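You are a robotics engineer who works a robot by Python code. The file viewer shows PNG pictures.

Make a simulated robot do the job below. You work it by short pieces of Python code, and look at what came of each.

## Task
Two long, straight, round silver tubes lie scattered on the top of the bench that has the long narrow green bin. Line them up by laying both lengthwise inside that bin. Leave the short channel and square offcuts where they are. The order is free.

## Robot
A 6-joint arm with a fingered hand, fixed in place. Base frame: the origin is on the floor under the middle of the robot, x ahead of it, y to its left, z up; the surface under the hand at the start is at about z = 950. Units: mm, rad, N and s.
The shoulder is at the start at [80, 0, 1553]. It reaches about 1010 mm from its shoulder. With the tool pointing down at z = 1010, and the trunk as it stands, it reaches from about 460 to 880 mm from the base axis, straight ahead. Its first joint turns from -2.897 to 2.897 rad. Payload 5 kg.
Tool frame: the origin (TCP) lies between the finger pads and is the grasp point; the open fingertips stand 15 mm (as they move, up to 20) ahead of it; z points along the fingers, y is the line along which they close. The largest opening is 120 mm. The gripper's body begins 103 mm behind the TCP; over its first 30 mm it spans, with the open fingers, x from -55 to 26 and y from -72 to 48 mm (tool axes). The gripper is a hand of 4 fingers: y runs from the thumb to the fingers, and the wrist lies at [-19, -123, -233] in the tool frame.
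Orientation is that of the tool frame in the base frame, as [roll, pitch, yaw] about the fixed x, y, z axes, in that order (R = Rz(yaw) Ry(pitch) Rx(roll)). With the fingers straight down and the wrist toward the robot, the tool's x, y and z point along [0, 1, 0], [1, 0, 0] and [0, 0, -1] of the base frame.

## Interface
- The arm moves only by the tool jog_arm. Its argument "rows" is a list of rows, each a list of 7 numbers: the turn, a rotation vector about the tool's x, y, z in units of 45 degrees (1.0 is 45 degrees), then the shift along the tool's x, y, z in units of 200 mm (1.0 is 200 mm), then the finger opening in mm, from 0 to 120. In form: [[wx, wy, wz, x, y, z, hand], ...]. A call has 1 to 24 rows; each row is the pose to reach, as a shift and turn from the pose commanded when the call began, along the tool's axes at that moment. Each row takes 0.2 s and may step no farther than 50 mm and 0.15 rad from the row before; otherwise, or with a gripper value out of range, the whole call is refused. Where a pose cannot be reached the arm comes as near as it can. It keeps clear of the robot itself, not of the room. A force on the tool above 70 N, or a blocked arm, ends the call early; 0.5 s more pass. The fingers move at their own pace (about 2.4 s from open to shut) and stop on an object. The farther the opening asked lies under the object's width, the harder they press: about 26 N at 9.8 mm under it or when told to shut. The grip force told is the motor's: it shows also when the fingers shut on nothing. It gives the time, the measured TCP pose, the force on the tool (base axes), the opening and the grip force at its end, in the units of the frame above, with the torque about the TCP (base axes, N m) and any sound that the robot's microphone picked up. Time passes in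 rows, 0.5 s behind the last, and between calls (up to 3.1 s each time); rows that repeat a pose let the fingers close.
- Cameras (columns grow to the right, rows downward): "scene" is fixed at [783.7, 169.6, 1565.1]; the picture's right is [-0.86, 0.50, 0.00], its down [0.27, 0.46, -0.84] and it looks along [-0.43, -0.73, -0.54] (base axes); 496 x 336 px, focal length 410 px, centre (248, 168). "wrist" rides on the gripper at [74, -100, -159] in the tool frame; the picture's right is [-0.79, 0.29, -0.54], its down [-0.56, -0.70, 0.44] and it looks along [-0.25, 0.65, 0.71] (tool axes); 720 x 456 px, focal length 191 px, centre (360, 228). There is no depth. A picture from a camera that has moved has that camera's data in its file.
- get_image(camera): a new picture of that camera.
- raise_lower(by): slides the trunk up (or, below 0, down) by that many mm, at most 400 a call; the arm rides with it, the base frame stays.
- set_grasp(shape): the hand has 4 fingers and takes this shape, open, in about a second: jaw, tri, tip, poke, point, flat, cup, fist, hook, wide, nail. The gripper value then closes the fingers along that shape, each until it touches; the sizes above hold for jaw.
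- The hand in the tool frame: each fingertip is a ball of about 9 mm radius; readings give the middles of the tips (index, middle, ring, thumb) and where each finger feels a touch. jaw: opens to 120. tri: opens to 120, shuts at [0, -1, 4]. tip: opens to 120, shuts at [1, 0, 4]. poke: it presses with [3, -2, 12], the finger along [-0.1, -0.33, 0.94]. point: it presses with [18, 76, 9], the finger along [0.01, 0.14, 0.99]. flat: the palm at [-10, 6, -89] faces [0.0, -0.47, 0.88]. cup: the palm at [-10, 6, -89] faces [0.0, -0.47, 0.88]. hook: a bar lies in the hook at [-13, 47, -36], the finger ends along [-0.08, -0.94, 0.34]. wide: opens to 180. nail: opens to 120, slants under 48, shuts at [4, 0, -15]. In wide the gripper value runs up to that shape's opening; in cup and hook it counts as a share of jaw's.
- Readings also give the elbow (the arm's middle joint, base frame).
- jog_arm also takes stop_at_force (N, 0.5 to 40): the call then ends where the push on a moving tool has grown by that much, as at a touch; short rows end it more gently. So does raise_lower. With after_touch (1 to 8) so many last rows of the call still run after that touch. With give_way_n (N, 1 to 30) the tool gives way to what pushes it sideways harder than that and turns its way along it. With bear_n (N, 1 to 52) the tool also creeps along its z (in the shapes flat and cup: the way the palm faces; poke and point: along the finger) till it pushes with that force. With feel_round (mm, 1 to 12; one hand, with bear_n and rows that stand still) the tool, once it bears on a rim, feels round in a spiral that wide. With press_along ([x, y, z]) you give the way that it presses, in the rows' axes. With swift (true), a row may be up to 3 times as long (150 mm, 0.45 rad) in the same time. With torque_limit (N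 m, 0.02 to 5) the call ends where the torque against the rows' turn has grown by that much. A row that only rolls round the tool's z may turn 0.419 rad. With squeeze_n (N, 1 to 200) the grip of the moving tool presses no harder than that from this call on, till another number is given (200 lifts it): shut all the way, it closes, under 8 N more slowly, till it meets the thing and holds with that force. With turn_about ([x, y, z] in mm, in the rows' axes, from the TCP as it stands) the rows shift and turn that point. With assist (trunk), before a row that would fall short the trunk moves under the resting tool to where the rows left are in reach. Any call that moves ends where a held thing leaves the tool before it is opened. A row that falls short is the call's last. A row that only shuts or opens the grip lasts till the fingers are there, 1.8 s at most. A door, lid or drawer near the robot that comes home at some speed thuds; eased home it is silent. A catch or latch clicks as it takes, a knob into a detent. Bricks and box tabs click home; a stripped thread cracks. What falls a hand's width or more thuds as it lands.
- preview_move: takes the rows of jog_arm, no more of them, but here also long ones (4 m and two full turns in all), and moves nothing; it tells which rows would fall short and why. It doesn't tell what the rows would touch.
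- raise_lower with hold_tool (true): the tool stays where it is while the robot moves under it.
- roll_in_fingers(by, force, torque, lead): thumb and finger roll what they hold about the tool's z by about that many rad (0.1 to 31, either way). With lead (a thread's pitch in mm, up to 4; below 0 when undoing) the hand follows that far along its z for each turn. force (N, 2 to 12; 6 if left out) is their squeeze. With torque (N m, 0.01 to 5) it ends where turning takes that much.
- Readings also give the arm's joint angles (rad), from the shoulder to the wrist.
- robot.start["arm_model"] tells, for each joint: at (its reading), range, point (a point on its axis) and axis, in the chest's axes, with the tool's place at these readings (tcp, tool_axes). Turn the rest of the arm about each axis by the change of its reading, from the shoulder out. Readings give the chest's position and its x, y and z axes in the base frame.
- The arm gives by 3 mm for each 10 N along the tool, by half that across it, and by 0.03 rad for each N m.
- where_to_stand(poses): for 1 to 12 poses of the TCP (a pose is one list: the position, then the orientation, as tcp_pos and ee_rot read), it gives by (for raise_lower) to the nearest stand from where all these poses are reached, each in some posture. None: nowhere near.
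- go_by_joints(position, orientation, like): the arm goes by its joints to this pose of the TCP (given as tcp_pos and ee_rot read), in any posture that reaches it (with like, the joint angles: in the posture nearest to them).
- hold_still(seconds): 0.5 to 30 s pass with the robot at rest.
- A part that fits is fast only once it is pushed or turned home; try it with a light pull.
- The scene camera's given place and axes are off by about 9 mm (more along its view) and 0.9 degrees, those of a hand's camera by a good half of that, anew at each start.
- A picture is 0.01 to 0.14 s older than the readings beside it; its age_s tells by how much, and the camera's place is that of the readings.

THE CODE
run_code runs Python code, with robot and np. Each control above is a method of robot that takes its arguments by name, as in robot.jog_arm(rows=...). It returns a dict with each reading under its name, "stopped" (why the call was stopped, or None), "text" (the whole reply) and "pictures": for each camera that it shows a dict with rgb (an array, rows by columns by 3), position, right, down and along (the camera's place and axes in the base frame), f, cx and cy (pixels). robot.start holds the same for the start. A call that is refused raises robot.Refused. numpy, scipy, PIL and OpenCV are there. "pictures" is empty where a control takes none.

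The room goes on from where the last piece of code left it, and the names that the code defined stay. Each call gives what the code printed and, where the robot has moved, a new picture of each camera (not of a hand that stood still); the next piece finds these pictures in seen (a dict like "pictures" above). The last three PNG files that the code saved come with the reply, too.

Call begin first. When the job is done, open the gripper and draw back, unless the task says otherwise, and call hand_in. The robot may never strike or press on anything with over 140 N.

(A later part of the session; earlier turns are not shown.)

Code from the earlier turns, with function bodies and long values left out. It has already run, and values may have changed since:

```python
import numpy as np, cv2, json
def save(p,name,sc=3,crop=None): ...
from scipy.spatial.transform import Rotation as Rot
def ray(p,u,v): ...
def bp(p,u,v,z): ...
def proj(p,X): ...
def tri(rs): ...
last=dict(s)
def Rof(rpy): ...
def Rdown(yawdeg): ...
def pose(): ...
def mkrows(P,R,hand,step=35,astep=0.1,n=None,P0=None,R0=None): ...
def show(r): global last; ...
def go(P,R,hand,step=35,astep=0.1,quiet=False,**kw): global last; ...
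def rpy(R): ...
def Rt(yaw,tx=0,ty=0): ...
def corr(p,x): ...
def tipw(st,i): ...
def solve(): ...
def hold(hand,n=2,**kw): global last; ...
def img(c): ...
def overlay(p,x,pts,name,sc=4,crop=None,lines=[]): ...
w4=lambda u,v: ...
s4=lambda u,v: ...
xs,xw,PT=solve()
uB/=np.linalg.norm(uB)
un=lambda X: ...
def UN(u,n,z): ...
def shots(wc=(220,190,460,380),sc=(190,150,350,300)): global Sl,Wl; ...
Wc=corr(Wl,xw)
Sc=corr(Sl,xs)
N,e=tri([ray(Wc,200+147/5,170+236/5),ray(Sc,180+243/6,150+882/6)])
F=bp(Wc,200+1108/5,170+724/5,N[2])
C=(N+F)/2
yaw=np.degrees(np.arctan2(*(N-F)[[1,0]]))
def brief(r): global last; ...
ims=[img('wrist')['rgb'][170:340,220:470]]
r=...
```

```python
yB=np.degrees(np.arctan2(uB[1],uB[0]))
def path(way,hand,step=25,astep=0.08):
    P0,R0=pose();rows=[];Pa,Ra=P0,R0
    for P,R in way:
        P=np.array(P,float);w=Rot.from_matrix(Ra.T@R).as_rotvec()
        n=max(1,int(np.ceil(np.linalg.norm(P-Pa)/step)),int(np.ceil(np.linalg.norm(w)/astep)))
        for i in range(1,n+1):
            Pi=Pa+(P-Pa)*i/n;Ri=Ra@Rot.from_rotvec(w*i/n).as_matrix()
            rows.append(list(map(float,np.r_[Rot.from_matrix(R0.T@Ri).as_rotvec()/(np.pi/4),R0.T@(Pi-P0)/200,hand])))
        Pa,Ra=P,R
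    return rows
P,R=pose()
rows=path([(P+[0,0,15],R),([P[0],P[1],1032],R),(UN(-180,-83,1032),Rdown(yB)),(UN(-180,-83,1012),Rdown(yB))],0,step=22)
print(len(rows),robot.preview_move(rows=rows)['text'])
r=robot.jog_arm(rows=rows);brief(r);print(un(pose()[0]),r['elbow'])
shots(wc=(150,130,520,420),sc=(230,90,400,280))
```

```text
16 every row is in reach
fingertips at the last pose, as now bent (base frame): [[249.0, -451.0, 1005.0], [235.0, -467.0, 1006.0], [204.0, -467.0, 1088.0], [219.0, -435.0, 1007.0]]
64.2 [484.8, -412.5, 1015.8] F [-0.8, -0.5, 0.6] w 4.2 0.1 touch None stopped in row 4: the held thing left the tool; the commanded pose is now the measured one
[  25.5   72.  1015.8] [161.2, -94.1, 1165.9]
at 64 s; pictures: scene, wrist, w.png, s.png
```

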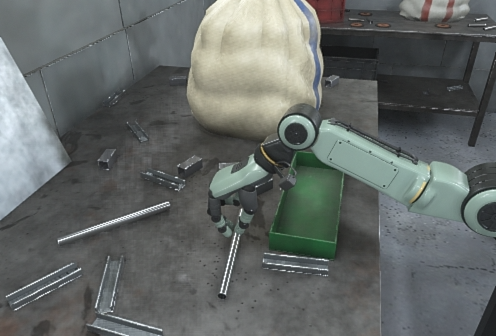

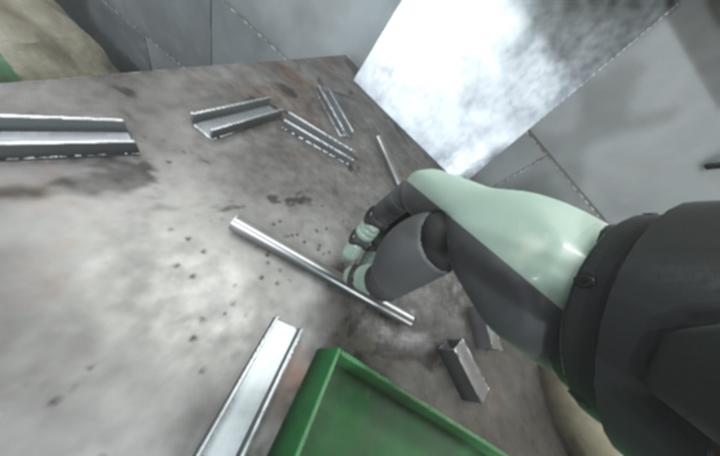

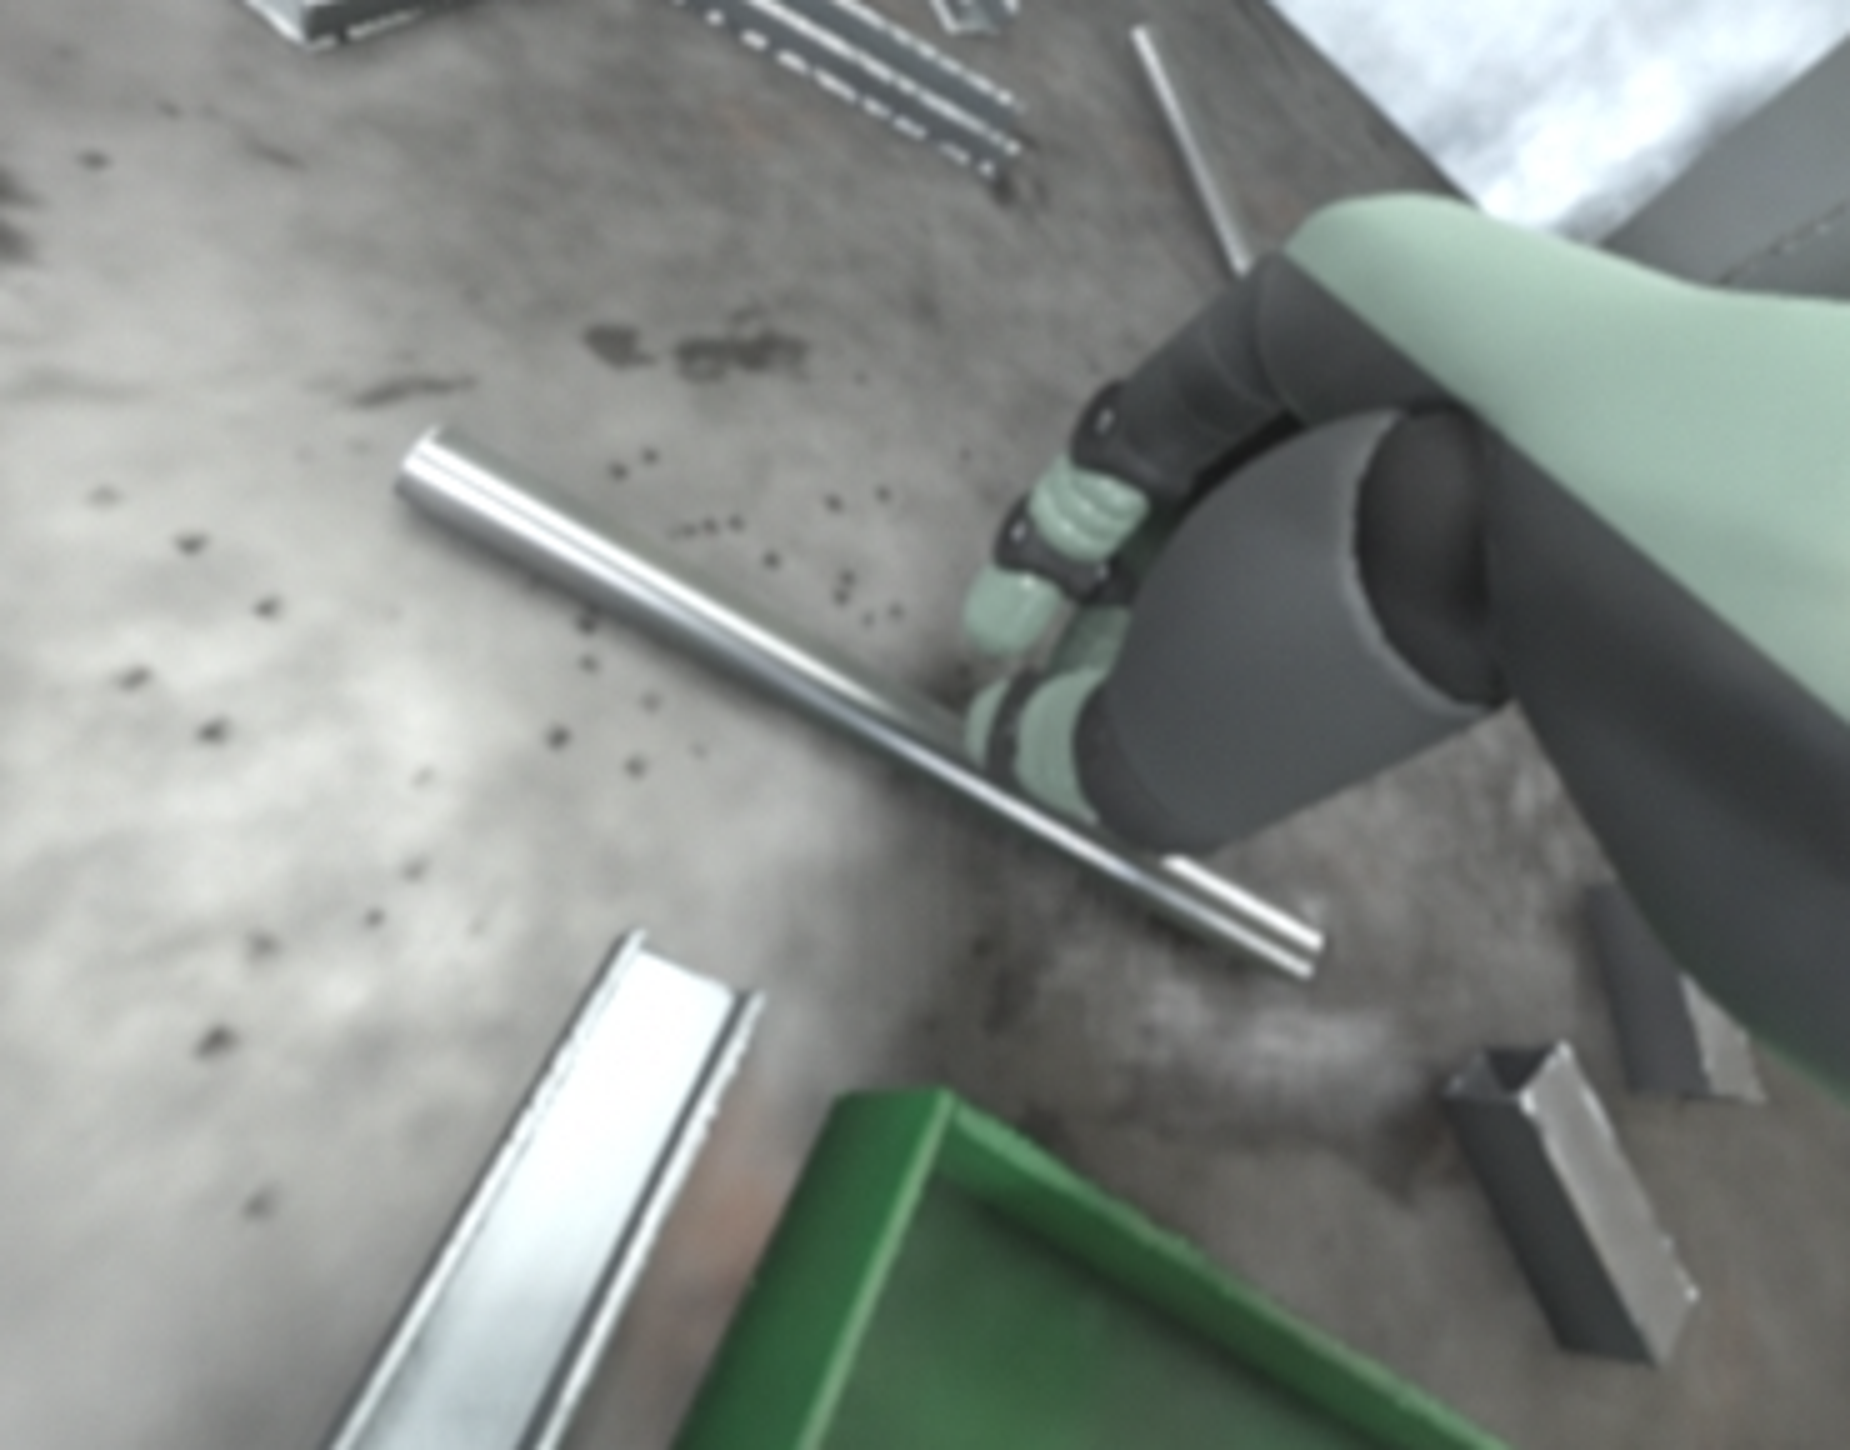

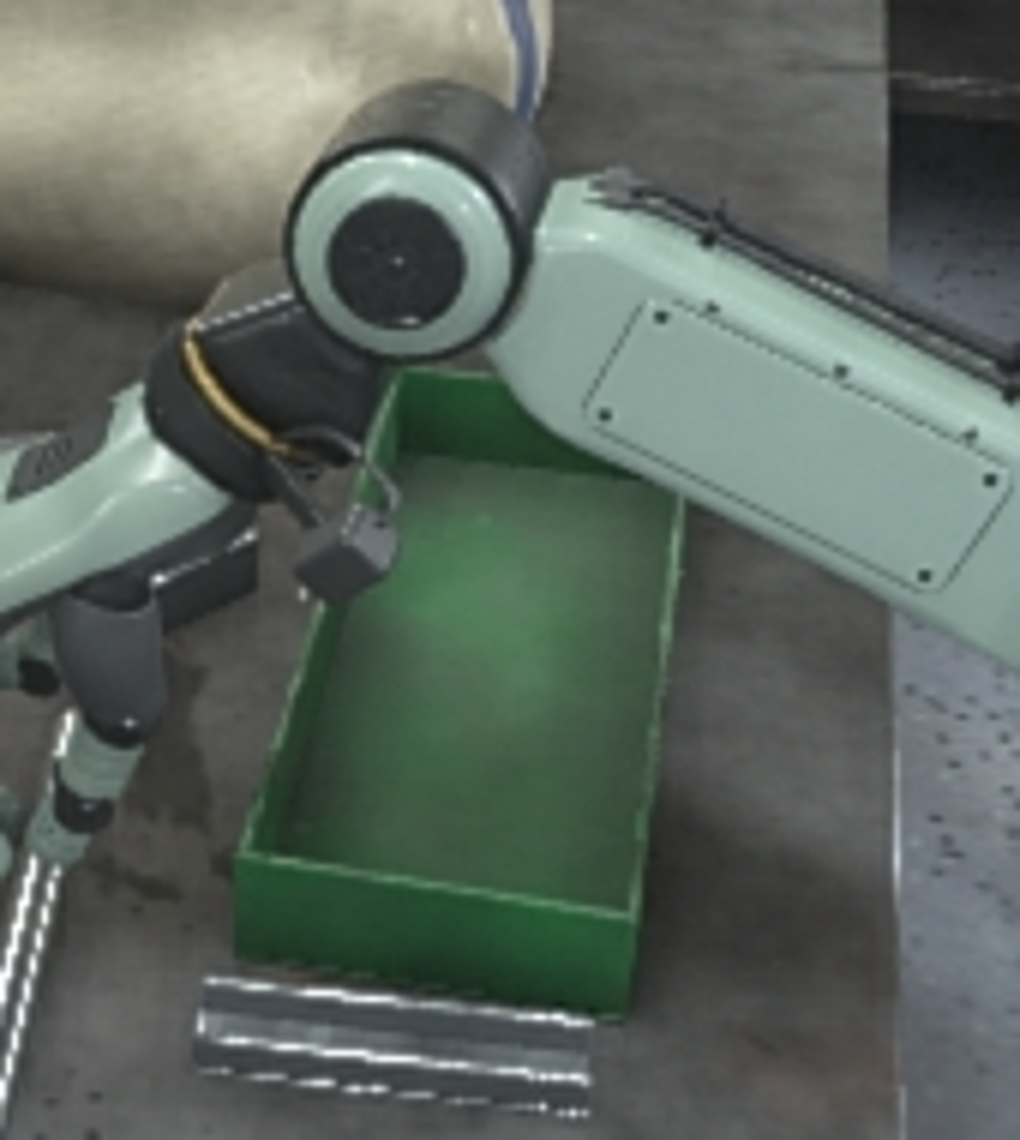

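```python
Wc=corr(Wl,xw);Sc=corr(Sl,xs)
N=bp(Wc,150+420/5,130+458/5,959.2);F=bp(Wc,150+1318/5,130+957/5,959.2)
C=(N+F)/2;yaw=np.degrees(np.arctan2(*(N-F)[[1,0]]));print(un(N),un(F),np.linalg.norm(N-F),un(C),yaw)
r=robot.set_grasp(shape='nail');brief(r)
r=hold(30,4);brief(r);print(r['fingertips'])
ax=(N-F)/np.linalg.norm(N-F)
T=C-ax*3.5
r=go([T[0],T[1],965],Rdown(yaw),30,step=8,quiet=True,stop_at_force=3)
print(un(pose()[0]))
shots(wc=(200,170,480,380),sc=(180,150,340,320))
```

```text
[155.3  57.6 959.2] [-108.5   91.2  959.2] 265.9266230054784 [ 23.4  74.4 959.2] 51.9696023307506
65.1 [484.5, -412.3, 1015.5] F [0.2, -0.6, -0.4] w 113.3 0.1 touch None None
68.3 [484.6, -412.3, 1015.4] F [-0.11, 0.06, 0.06] w 29.5 0.0 touch None None
[[3.7, 24.5, -13.9], [-11.1, -3.8, -55.0], [-33.3, -7.7, -65.0], [2.9, -24.6, -16.7]]
[484.1, -419.1, 965.9] [-3.141, -0.003, 0.904] [-0.3, 0.0, -0.5] 29.9 0.1 None
[ 20.4  76.2 965.9]
at 71 s; pictures: scene, wrist, w.png, s.png
```

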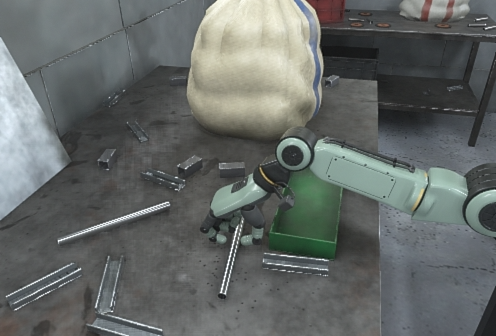

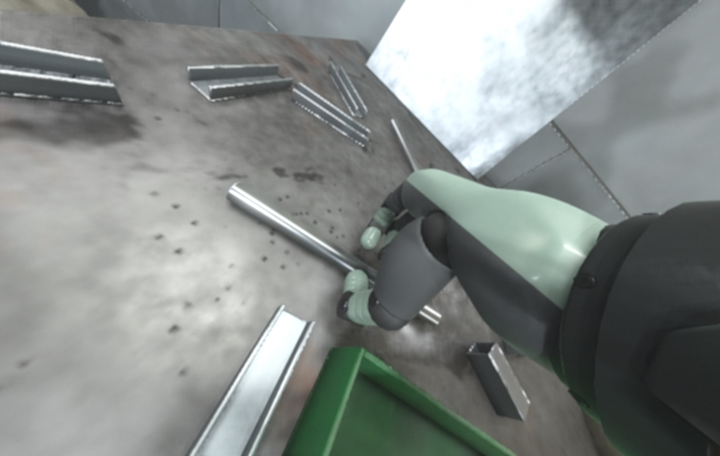

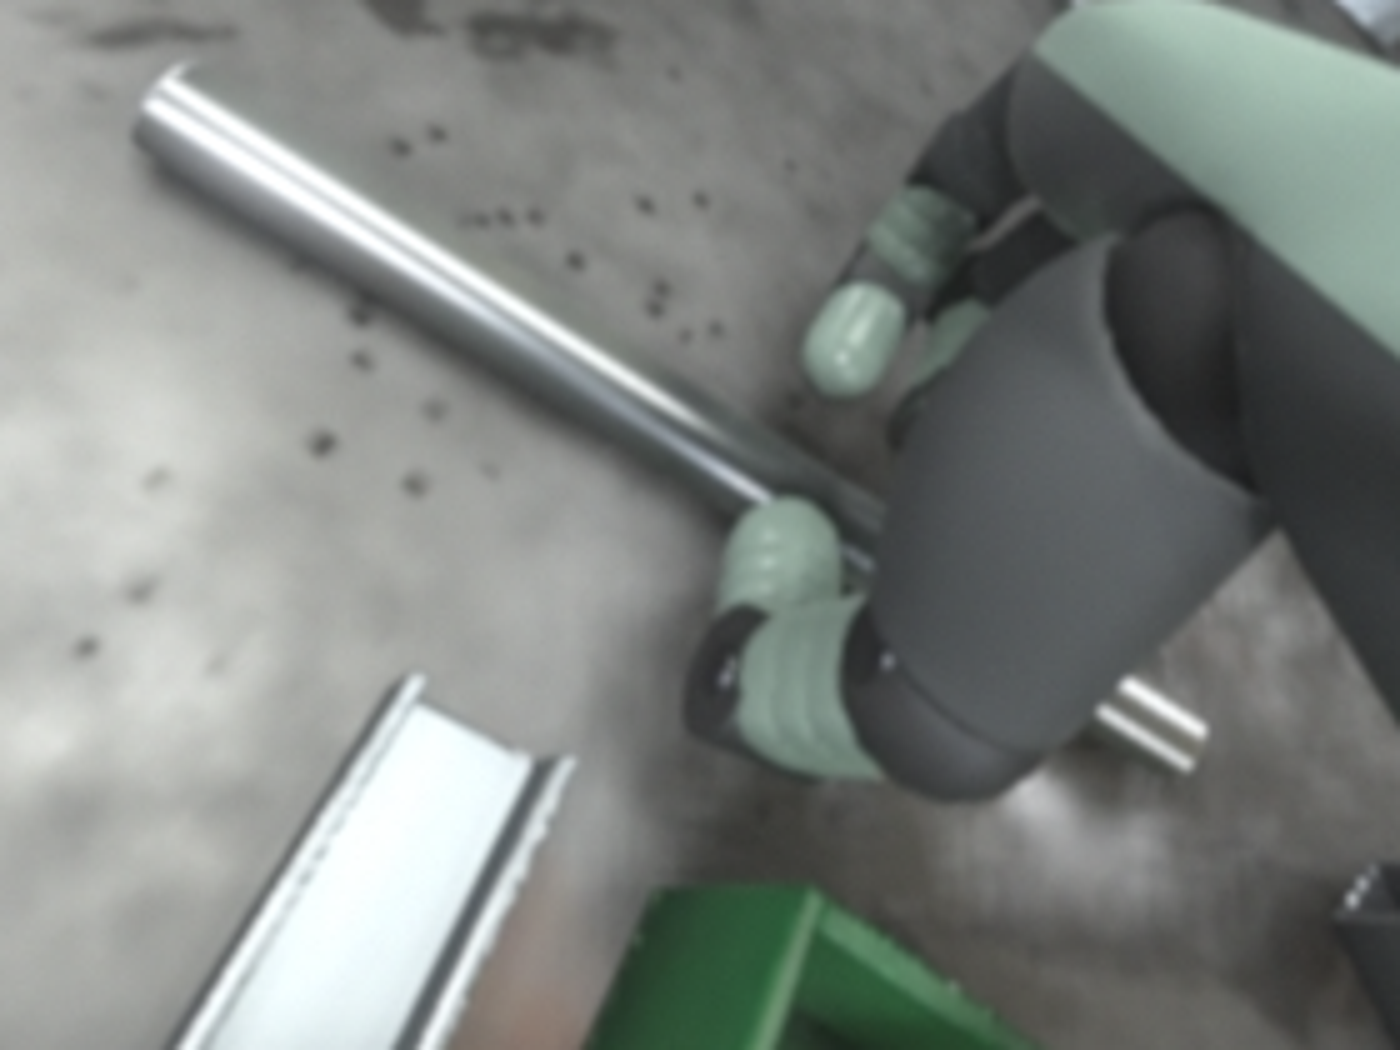

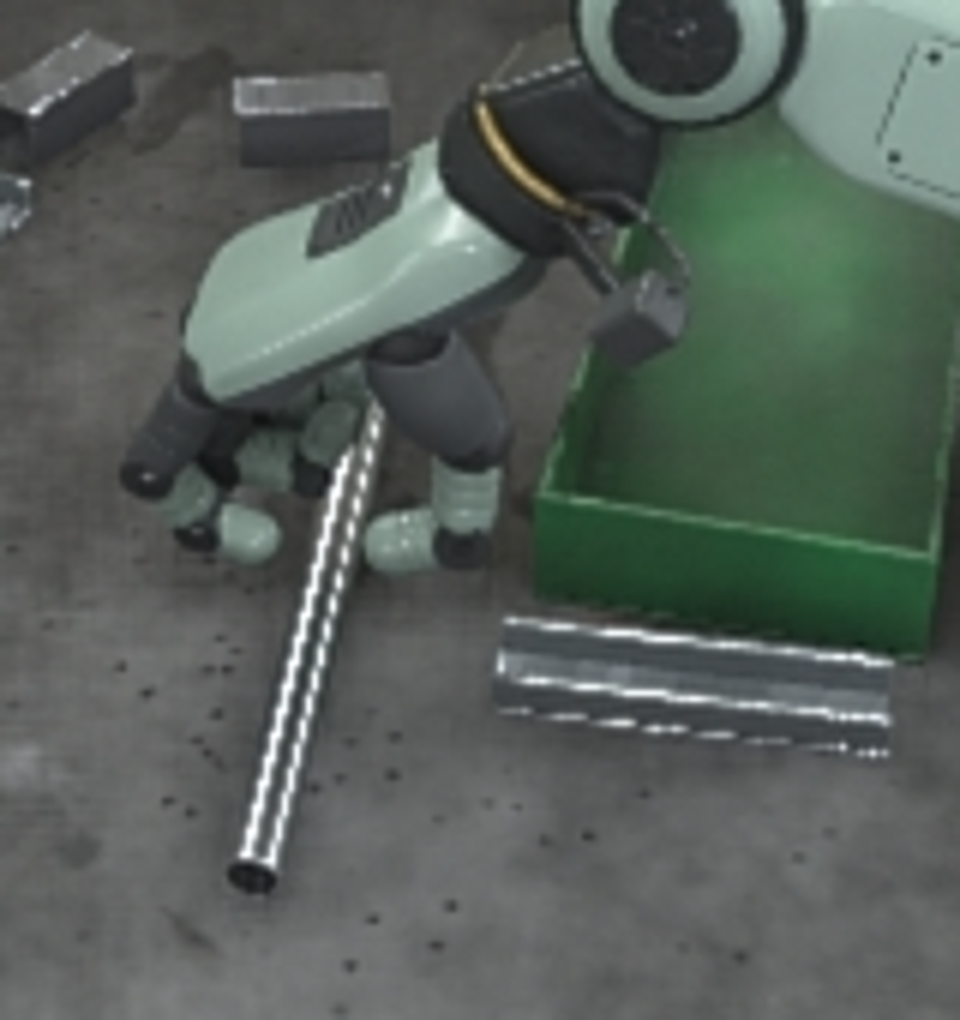

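```python
r=go([T[0],T[1],940],Rdown(yaw),30,step=3,stop_at_force=2.5);
r=robot.jog_arm(rows=[[0,0,0,0,0,0,30]]*5,bear_n=3);brief(r)
r=robot.jog_arm(rows=[[0,0,0,0,0,0,0]]*6,bear_n=3,squeeze_n=5);show(r)
shots(wc=(200,170,480,380),sc=(180,150,340,320))
```

```text
time: 73.2
tcp_pos: [482.8, -417.8, 945.3]
ee_rot: [3.138, 0.0, 0.909]
ft_force: [-0.2, 0.3, 1.6]
wrist_torque: [0.01, -0.04, 0.01]
width: 30.1
grasp_force: 0.1
shape: nail
fingertips: [[2.7, 23.8, -14.5], [-11.1, -3.8, -55.0], [-33.3, -7.7, -65.0], [2.9, -24.6, -16.7]]
touch: [[8.4, 19.1, -5.2], -, -, -]
joint angles: [0.885, 0.204, 0.0, 1.522, 0.152, -1.096, -0.25]
elbow: [155.4, -92.1, 1163.4]
joints allow a turn about the tool's z of: [2.269, -1.745]
trunk travel left (down, up): [-832.0, 8.0]
chest position: [0.4, -0.5, 1553.4]
chest axes: [[1.0, 0.0, 0.0001], [0.0, 1.0, 0.0], [-0.0001, 0.0, 1.0]]
stopped in row 9: the force on the tool changed by as much as was asked; the commanded pose now lies on the row's line, as far along as the tool got
STOPPED stopped in row 9: the force on the tool changed by as much as was asked; the commanded pose now lies on the row's line, as far along as the tool got
74.6 [483.0, -417.3, 945.0] F [0.06, -0.13, 2.26] w 30.2 0.1 touch [[8.1, 19.1, -6.2], None, None, None] None
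time: 76.8
tcp_pos: [482.0, -417.9, 943.3]
ee_rot: [3.139, 0.001, 0.909]
ft_force: [0.4, -1.5, 2.8]
mean force: [0.19, -0.86, 1.89]
wrist_torque: [-0.01, -0.03, -0.03]
width: 15.8
grasp_force: 4.8
shape: nail
fingertips: [[4.0, 14.4, -14.9], [-11.1, -3.7, -67.2], [-33.5, -5.6, -75.3], [3.0, -18.8, -16.8]]
touch: [[6.8, 10.5, -12.3], -, -, [3.3, -10.8, -17.1]]
joint angles: [0.885, 0.204, 0.0, 1.52, 0.152, -1.093, -0.248]
elbow: [155.4, -92.1, 1163.4]
joints allow a turn about the tool's z of: [2.269, -1.745]
trunk travel left (down, up): [-832.0, 8.0]
chest position: [0.1, -0.8, 1553.5]
chest axes: [[1.0, 0.0, 0.0002], [0.0, 1.0, 0.0001], [-0.0002, -0.0001, 1.0]]
at 77 s; pictures: scene, wrist, w.png, s.png
```

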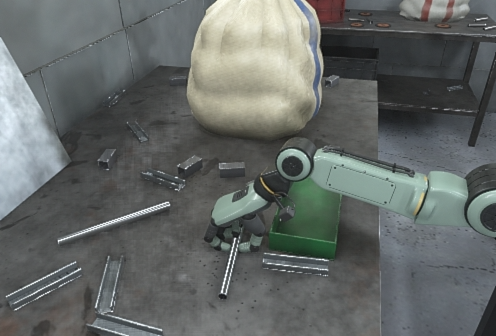

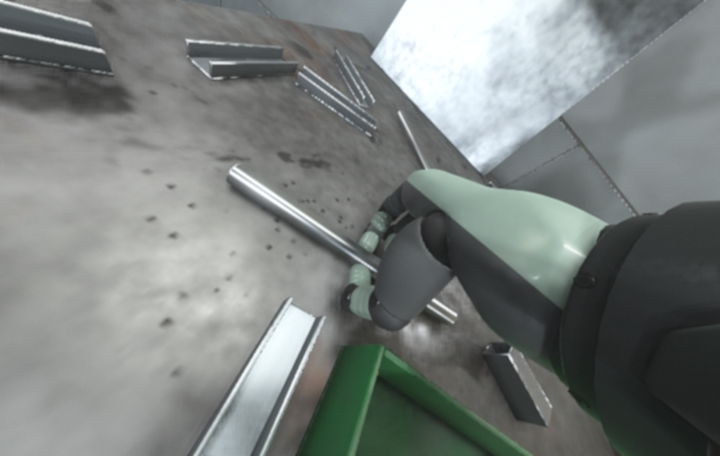

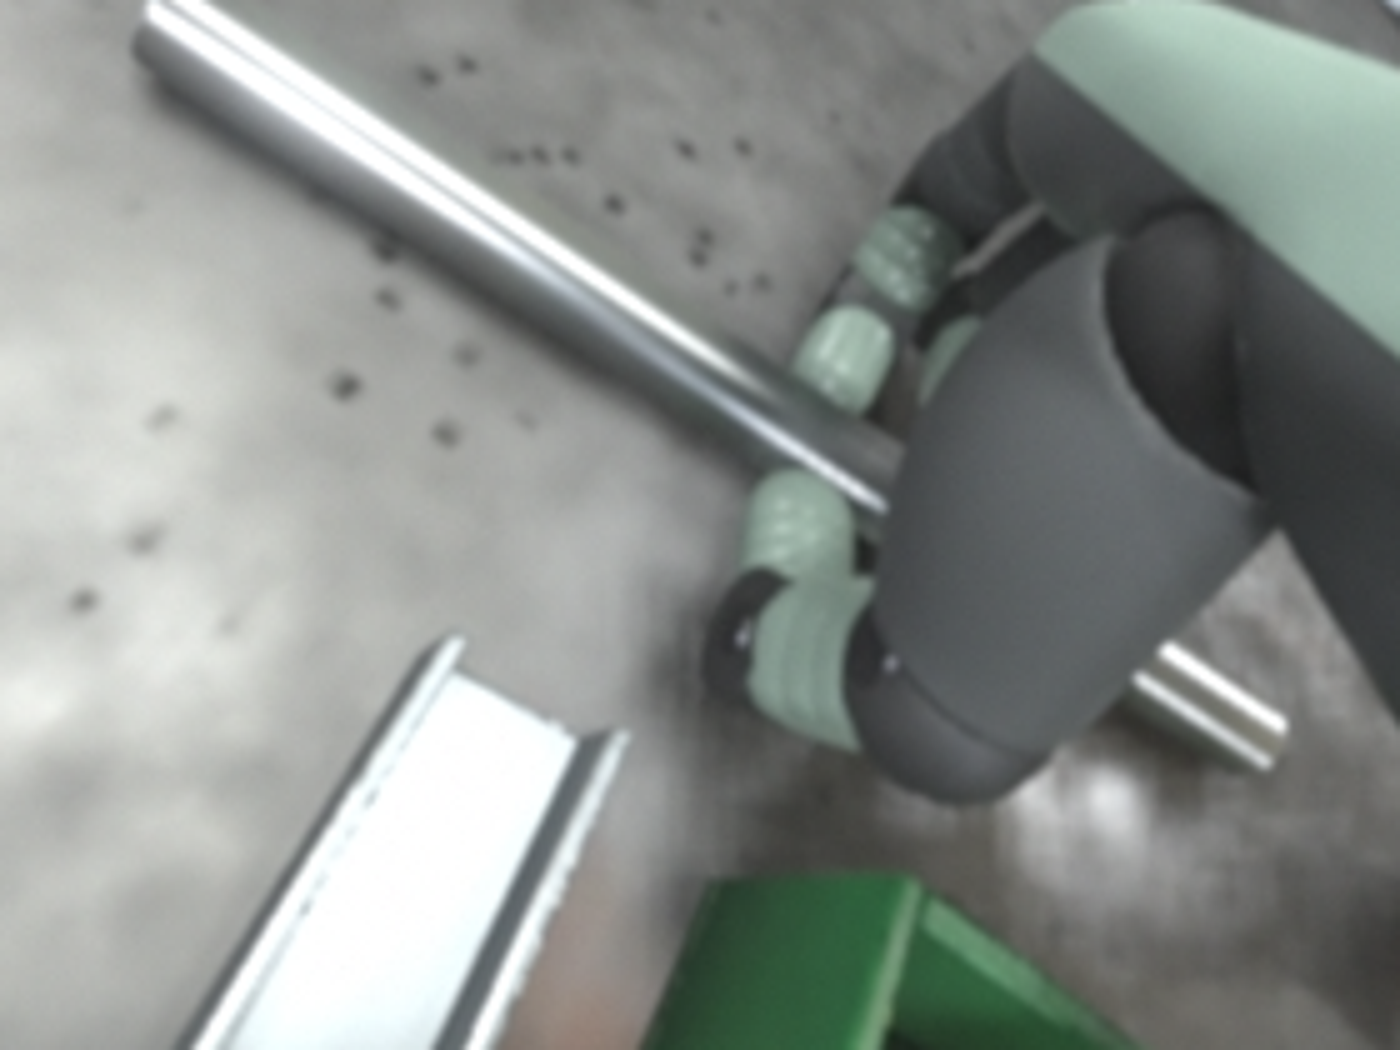

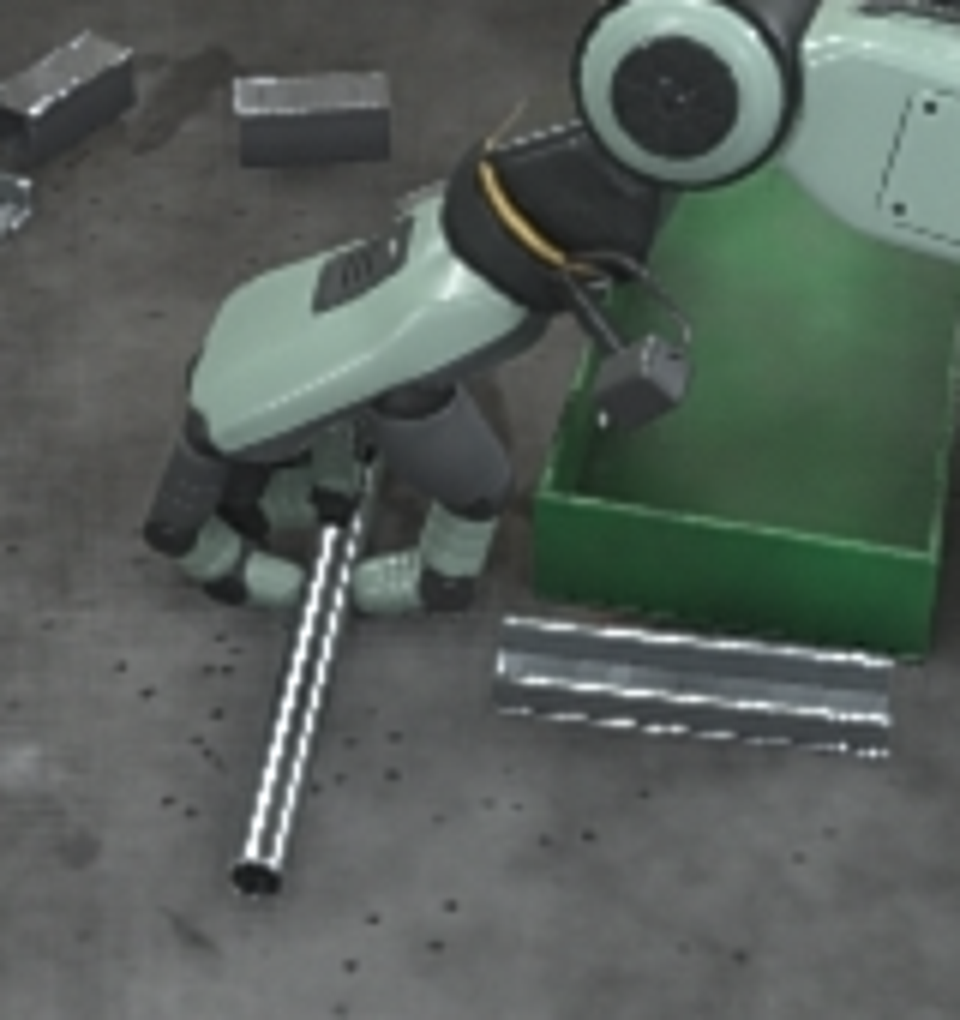

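```python
r=robot.jog_arm(rows=[[0,0,0,0,0,-z/200,0] for z in (2,4,7)]);brief(r)
ims=[img('wrist')['rgb'][150:340,210:480]]
for i in range(3):
    r=robot.hold_still(seconds=2);brief(r)
    ims.append(img('wrist')['rgb'][150:340,210:480])
print(r['fingertips'])
save(np.vstack([np.hstack(ims[:2]),np.hstack(ims[2:])]),'creep.png',3)
save(img('scene'),'s.png',6,(180,150,340,320))
```

```text
77.8 [482.4, -415.6, 948.5] F [0.2, -0.2, -1.6] w 15.1 5.0 touch [[4.7, 7.9, -15.2], None, None, [2.9, -11.0, -17.3]] None
79.8 [482.6, -415.9, 948.7] F [-0.27, -0.15, -1.41] w 15.1 4.8 touch [[5.1, 7.5, -14.4], None, None, [3.0, -11.7, -17.0]] None
81.8 [482.6, -415.9, 948.7] F [0.06, 0.12, -1.61] w 15.1 4.9 touch [[5.5, 8.1, -15.5], None, None, [3.4, -10.6, -17.4]] None
83.8 [482.6, -415.9, 948.7] F [0.0, -0.1, -1.69] w 15.1 5.0 touch [[5.0, 8.4, -15.5], None, None, [2.9, -11.3, -16.4]] None
[[4.0, 14.4, -14.9], [-11.1, -3.7, -67.2], [-33.5, -5.6, -75.3], [3.0, -18.8, -16.8]]
at 84 s; pictures: scene, wrist, creep.png, s.png
```

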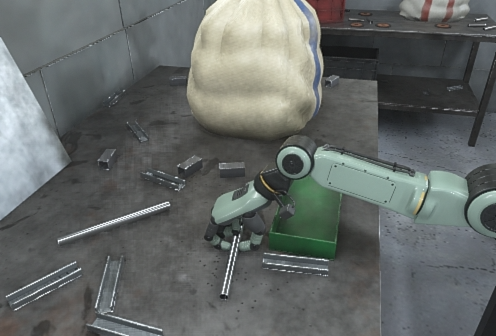

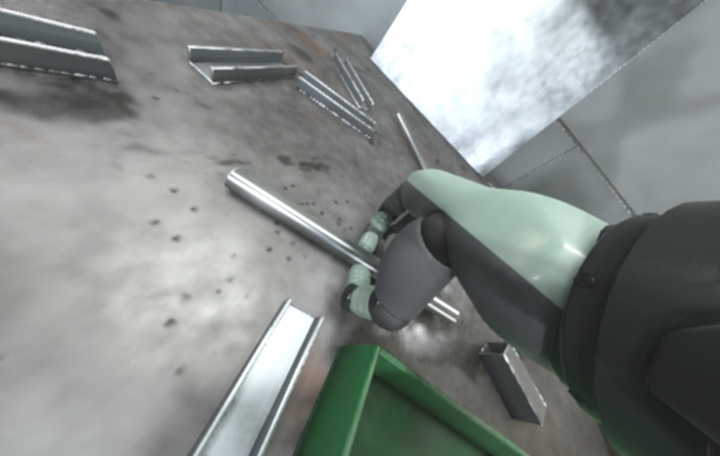

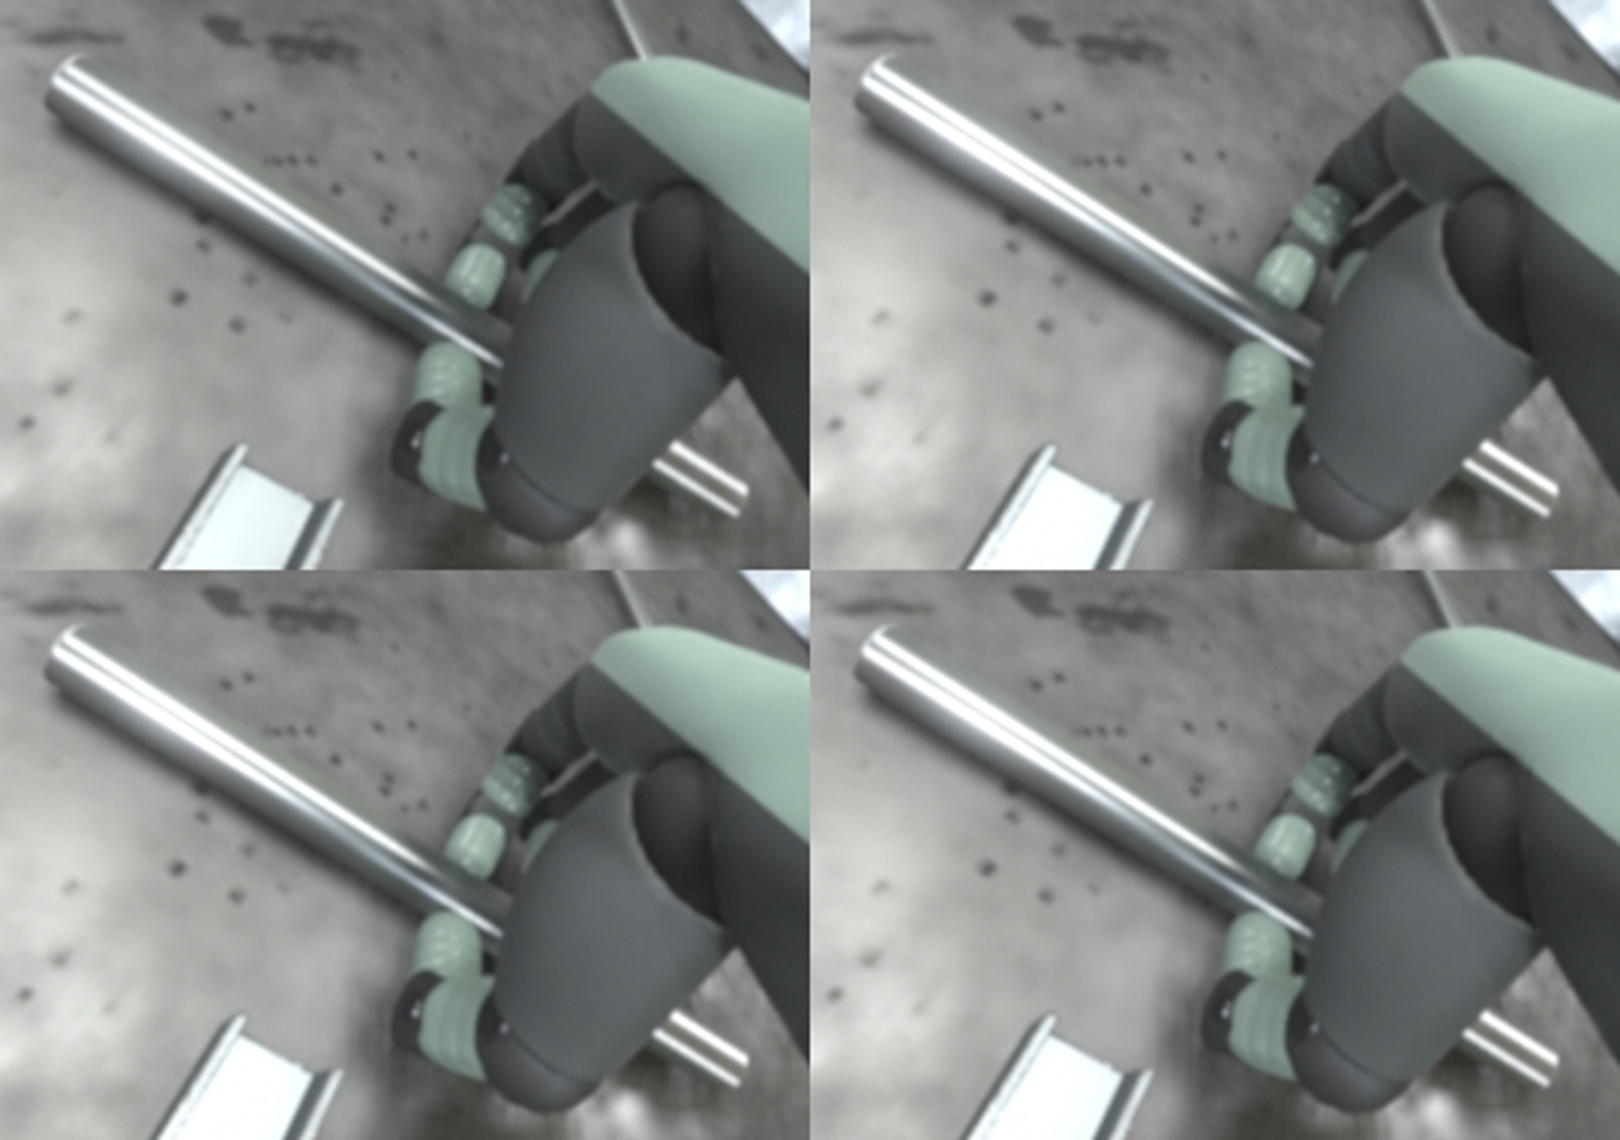

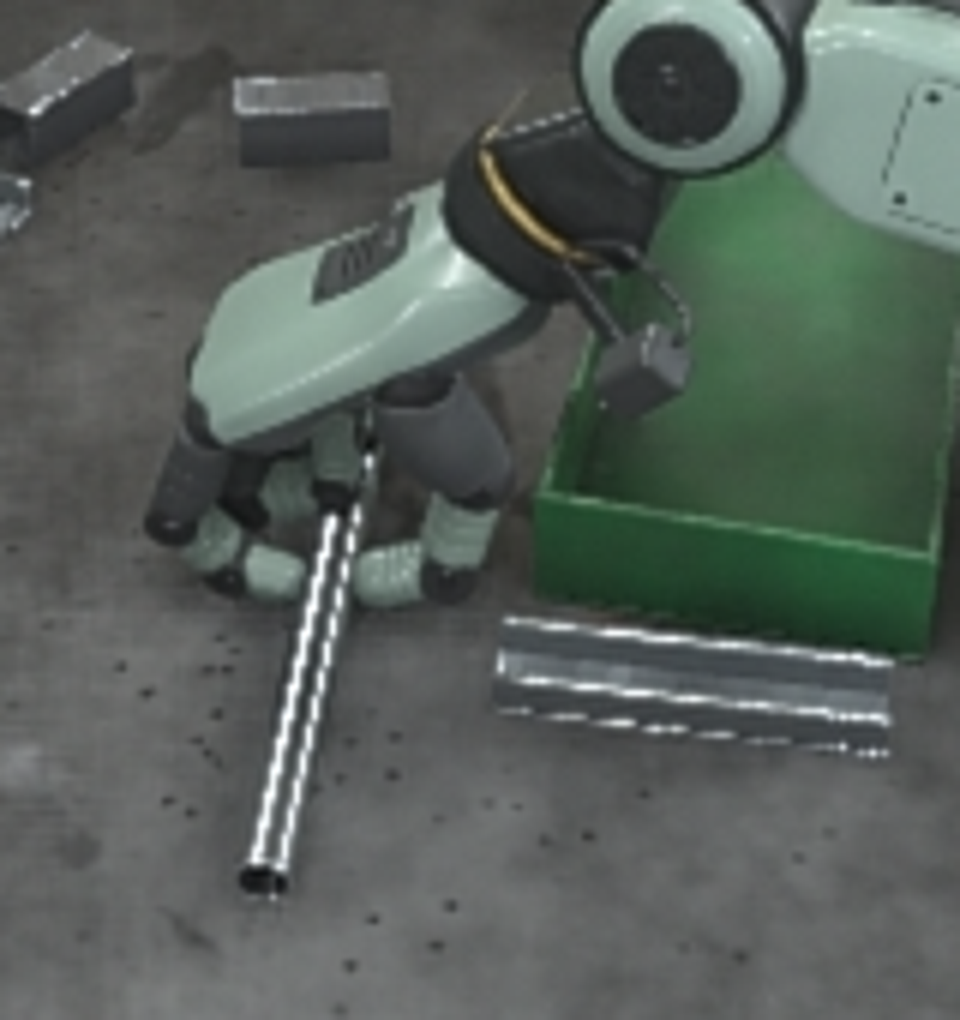

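```python
r=robot.jog_arm(rows=[[0,0,0,0,0,z/200,0] for z in (1.5,3,4)]);brief(r)
r=hold(30,3);brief(r)
P,R=pose()
r=go(P+[0,0,70],R,30,step=12,quiet=True)
r=robot.set_grasp(shape='tri');r=hold(16,4);brief(r)
r=go(P+[-20,20,110],R,16,step=15,quiet=True)
shots(wc=(200,170,480,380),sc=(180,150,340,320))
```

```text
84.8 [482.0, -417.5, 944.8] F [-0.2, -0.3, -1.5] w 15.1 4.6 touch [[5.1, 7.5, -15.0], None, None, [3.3, -10.6, -17.5]] None
86.3 [482.9, -418.5, 946.2] F [-0.1, 0.04, -0.47] w 29.8 0.1 touch None None
[482.4, -417.0, 1015.9] [3.14, -0.001, 0.91] [-0.5, 0.2, 0.4] 29.8 0.0 None
91.7 [482.6, -417.1, 1015.8] F [0.13, -0.14, -0.05] w 15.9 0.0 touch None None
[463.5, -397.7, 1055.0] [3.139, 0.001, 0.908] [-0.2, -0.7, 0.2] 15.9 0.1 None
at 93 s; pictures: scene, wrist, w.png, s.png
```

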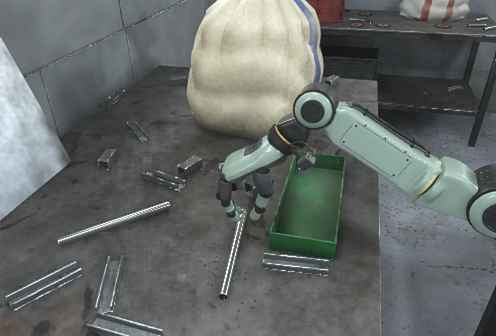

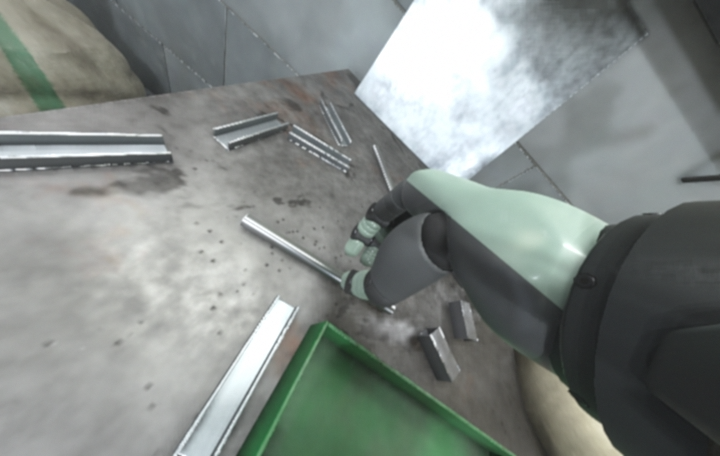

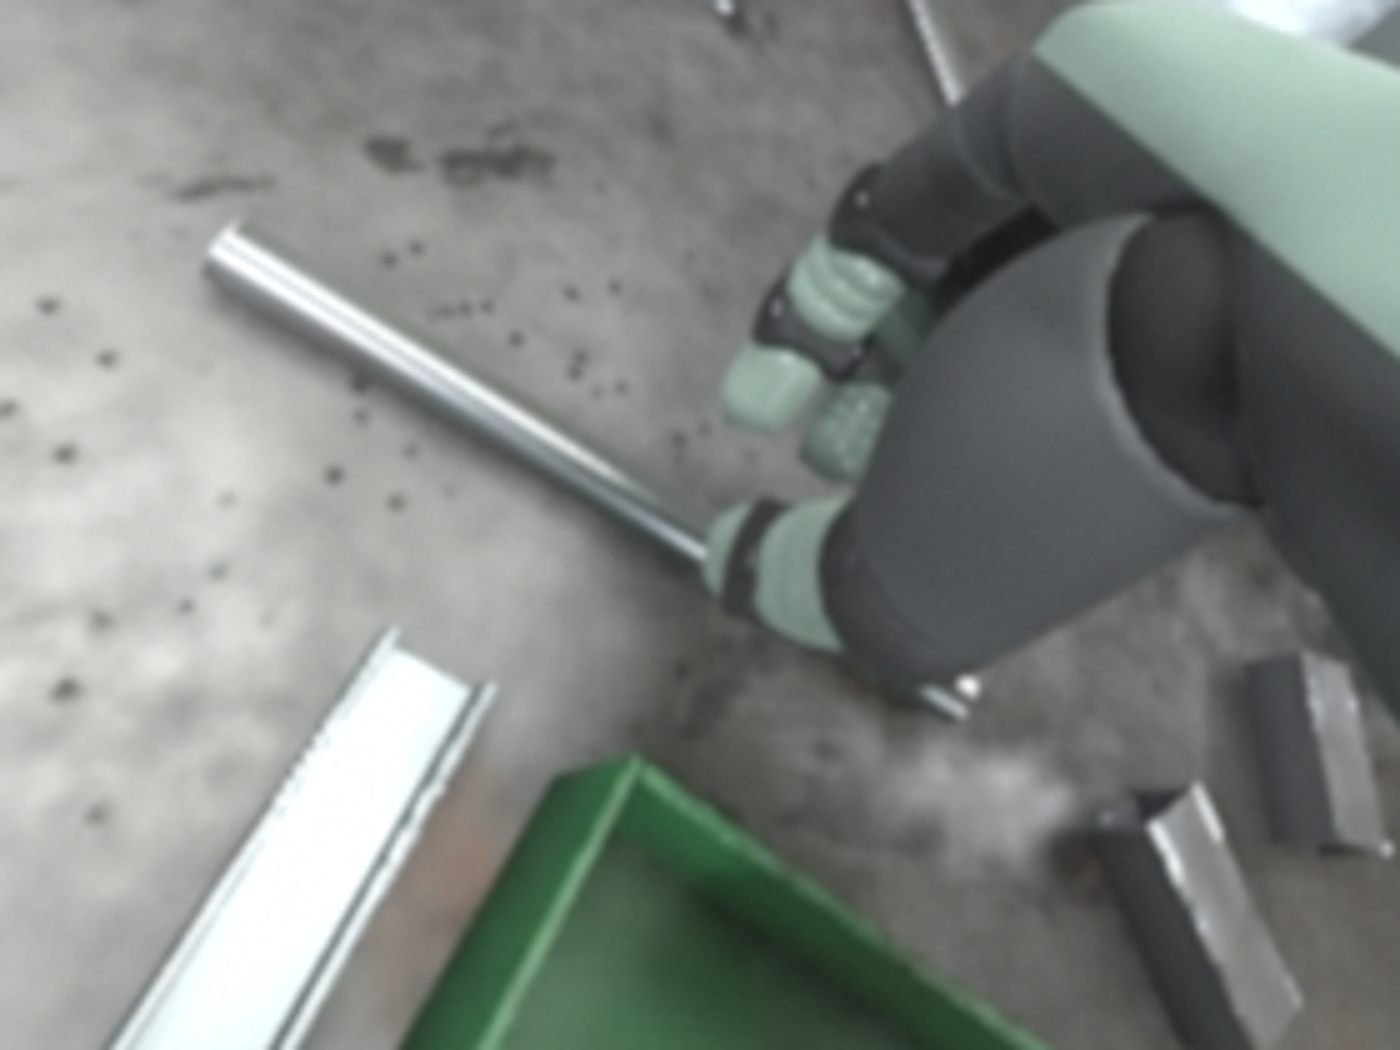

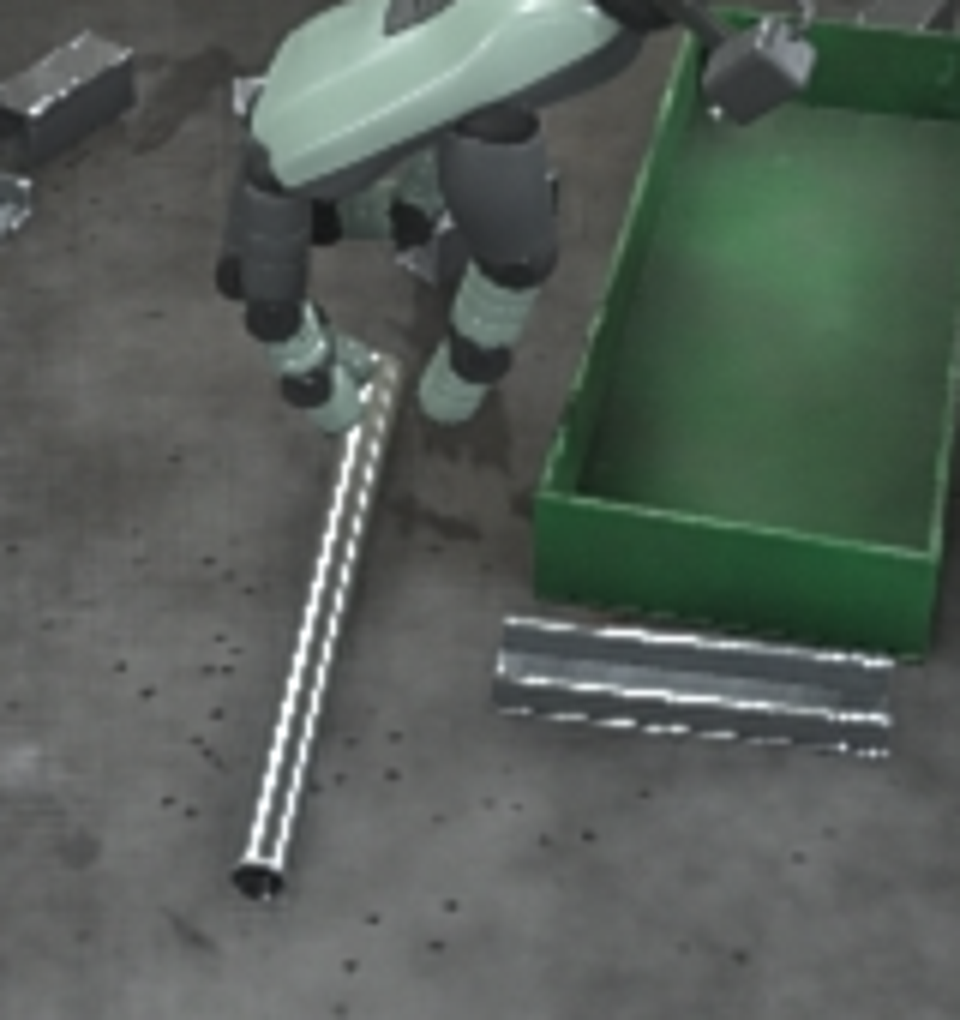

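```python
Wc=corr(Wl,xw);Sc=corr(Sl,xs)
N,e=tri([ray(Wc,200+224/5,170+245/5),ray(Sc,180+259/6,150+881/6)]);print(un(N),e)
F,e=tri([ray(Wc,200+972/5,170+701/5),ray(Sc,180+383/6,150+364/6)]);print(un(F),e,np.linalg.norm(N-F))
C=(N+F)/2;yaw=np.degrees(np.arctan2(*(N-F)[[1,0]]));print(un(C),yaw)
ax=(N-F)/np.linalg.norm(N-F)
def grip(T,R,sq,bear=6,zc=965):
    go([T[0],T[1],zc+14],R,28,step=15,quiet=True)
    go([T[0],T[1],zc-6],R,28,step=3,stop_at_force=2.5,quiet=True)
    r=robot.jog_arm(rows=[[0,0,0,0,0,0,23]]*6,bear_n=bear);brief(r)
    r=robot.jog_arm(rows=[[0,0,0,0,0,0,0]]*5,bear_n=bear,squeeze_n=sq);brief(r);print(r['fingertips'])
def test(n=3,sec=3,lift=(2,4,6,8)):
    r=robot.jog_arm(rows=[[0,0,0,0,0,-z/200,0] for z in lift]);brief(r)
    ims=[img('wrist')['rgb'][160:340,215:470]]
    for i in range(n):
        r=robot.hold_still(seconds=sec);brief(r)
        ims.append(img('wrist')['rgb'][160:340,215:470])
    print(r['fingertips'])
    save(np.vstack([np.hstack(ims[:2]),np.hstack(ims[-2:])]),'creep.png',3)
    return ims
T=C+ax*1.5
go([T[0],T[1],1010],Rdown(yaw),28,step=15,quiet=True)
grip(T,Rdown(yaw),6.5)
print(un(pose()[0]))
ims=test()
save(img('scene'),'s.png',6,(180,150,340,320))
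```

```text
[155.8  55.5 959.1] [0.2, 0.2]
[-104.5   86.2  960.7] [1.0, 1.0] 262.1144606382714
[ 25.6  70.9 959.9] 51.44609984216823
[485.6, -411.4, 1010.2] [-3.136, -0.001, 0.902] [0.3, -0.4, 0.0] 27.5 0.0 None
[483.3, -410.8, 977.8] [-3.138, -0.001, 0.902] [-0.7, -0.4, -1.4] 27.5 0.1 None
[486.1, -411.3, 966.3] [3.14, 0.003, 0.896] [0.2, -0.3, 0.3] 27.6 0.1 stopped in row 7: the force on the tool changed by as much as was asked; the commanded pose now lies on the row's line, as far along as the tool got
98.7 [484.5, -411.2, 963.7] F [-1.31, 1.01, 5.11] w 25.5 5.2 touch [None, None, None, [4.0, -19.9, 13.0]] None
99.9 [485.4, -411.1, 964.2] F [-0.7, 0.85, 6.28] w 18.5 6.7 touch [[11.2, 9.8, 4.0], [-11.2, 10.0, 4.0], None, [2.8, -14.3, 9.9]] None
[[10.8, 17.5, 4.3], [-10.9, 18.5, 3.9], [-33.6, -5.1, -78.1], [0.4, -16.7, 3.7]]
[ 26.9  71.4 964.2]
101.0 [484.0, -410.9, 969.4] F [-0.3, 0.5, -1.4] w 18.1 6.3 touch [[11.1, 10.2, 4.0], [-11.3, 10.1, 4.7], None, [0.3, -9.2, 3.3]] None
104.0 [484.3, -411.3, 969.5] F [0.07, 0.09, -1.5] w 18.2 6.4 touch [[11.0, 10.3, 4.5], [-10.9, 9.9, 3.8], None, [-0.6, -9.1, 2.9]] None
107.0 [484.3, -411.3, 969.5] F [-0.11, -0.07, -1.67] w 18.5 6.4 touch [[10.8, 9.9, 3.7], [-11.9, 9.8, 3.7], None, [0.0, -9.2, 3.2]] None
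110.0 [484.3, -411.2, 969.5] F [0.09, 0.04, -1.51] w 18.6 6.0 touch [[10.7, 10.1, 4.5], [-10.7, 10.5, 3.5], None, [0.8, -8.4, 2.9]] None
[[10.8, 17.5, 4.3], [-10.2, 18.2, 3.7], [-33.6, -5.1, -78.1], [0.4, -16.7, 3.7]]
at 110 s; pictures: scene, wrist, creep.png, s.png
```

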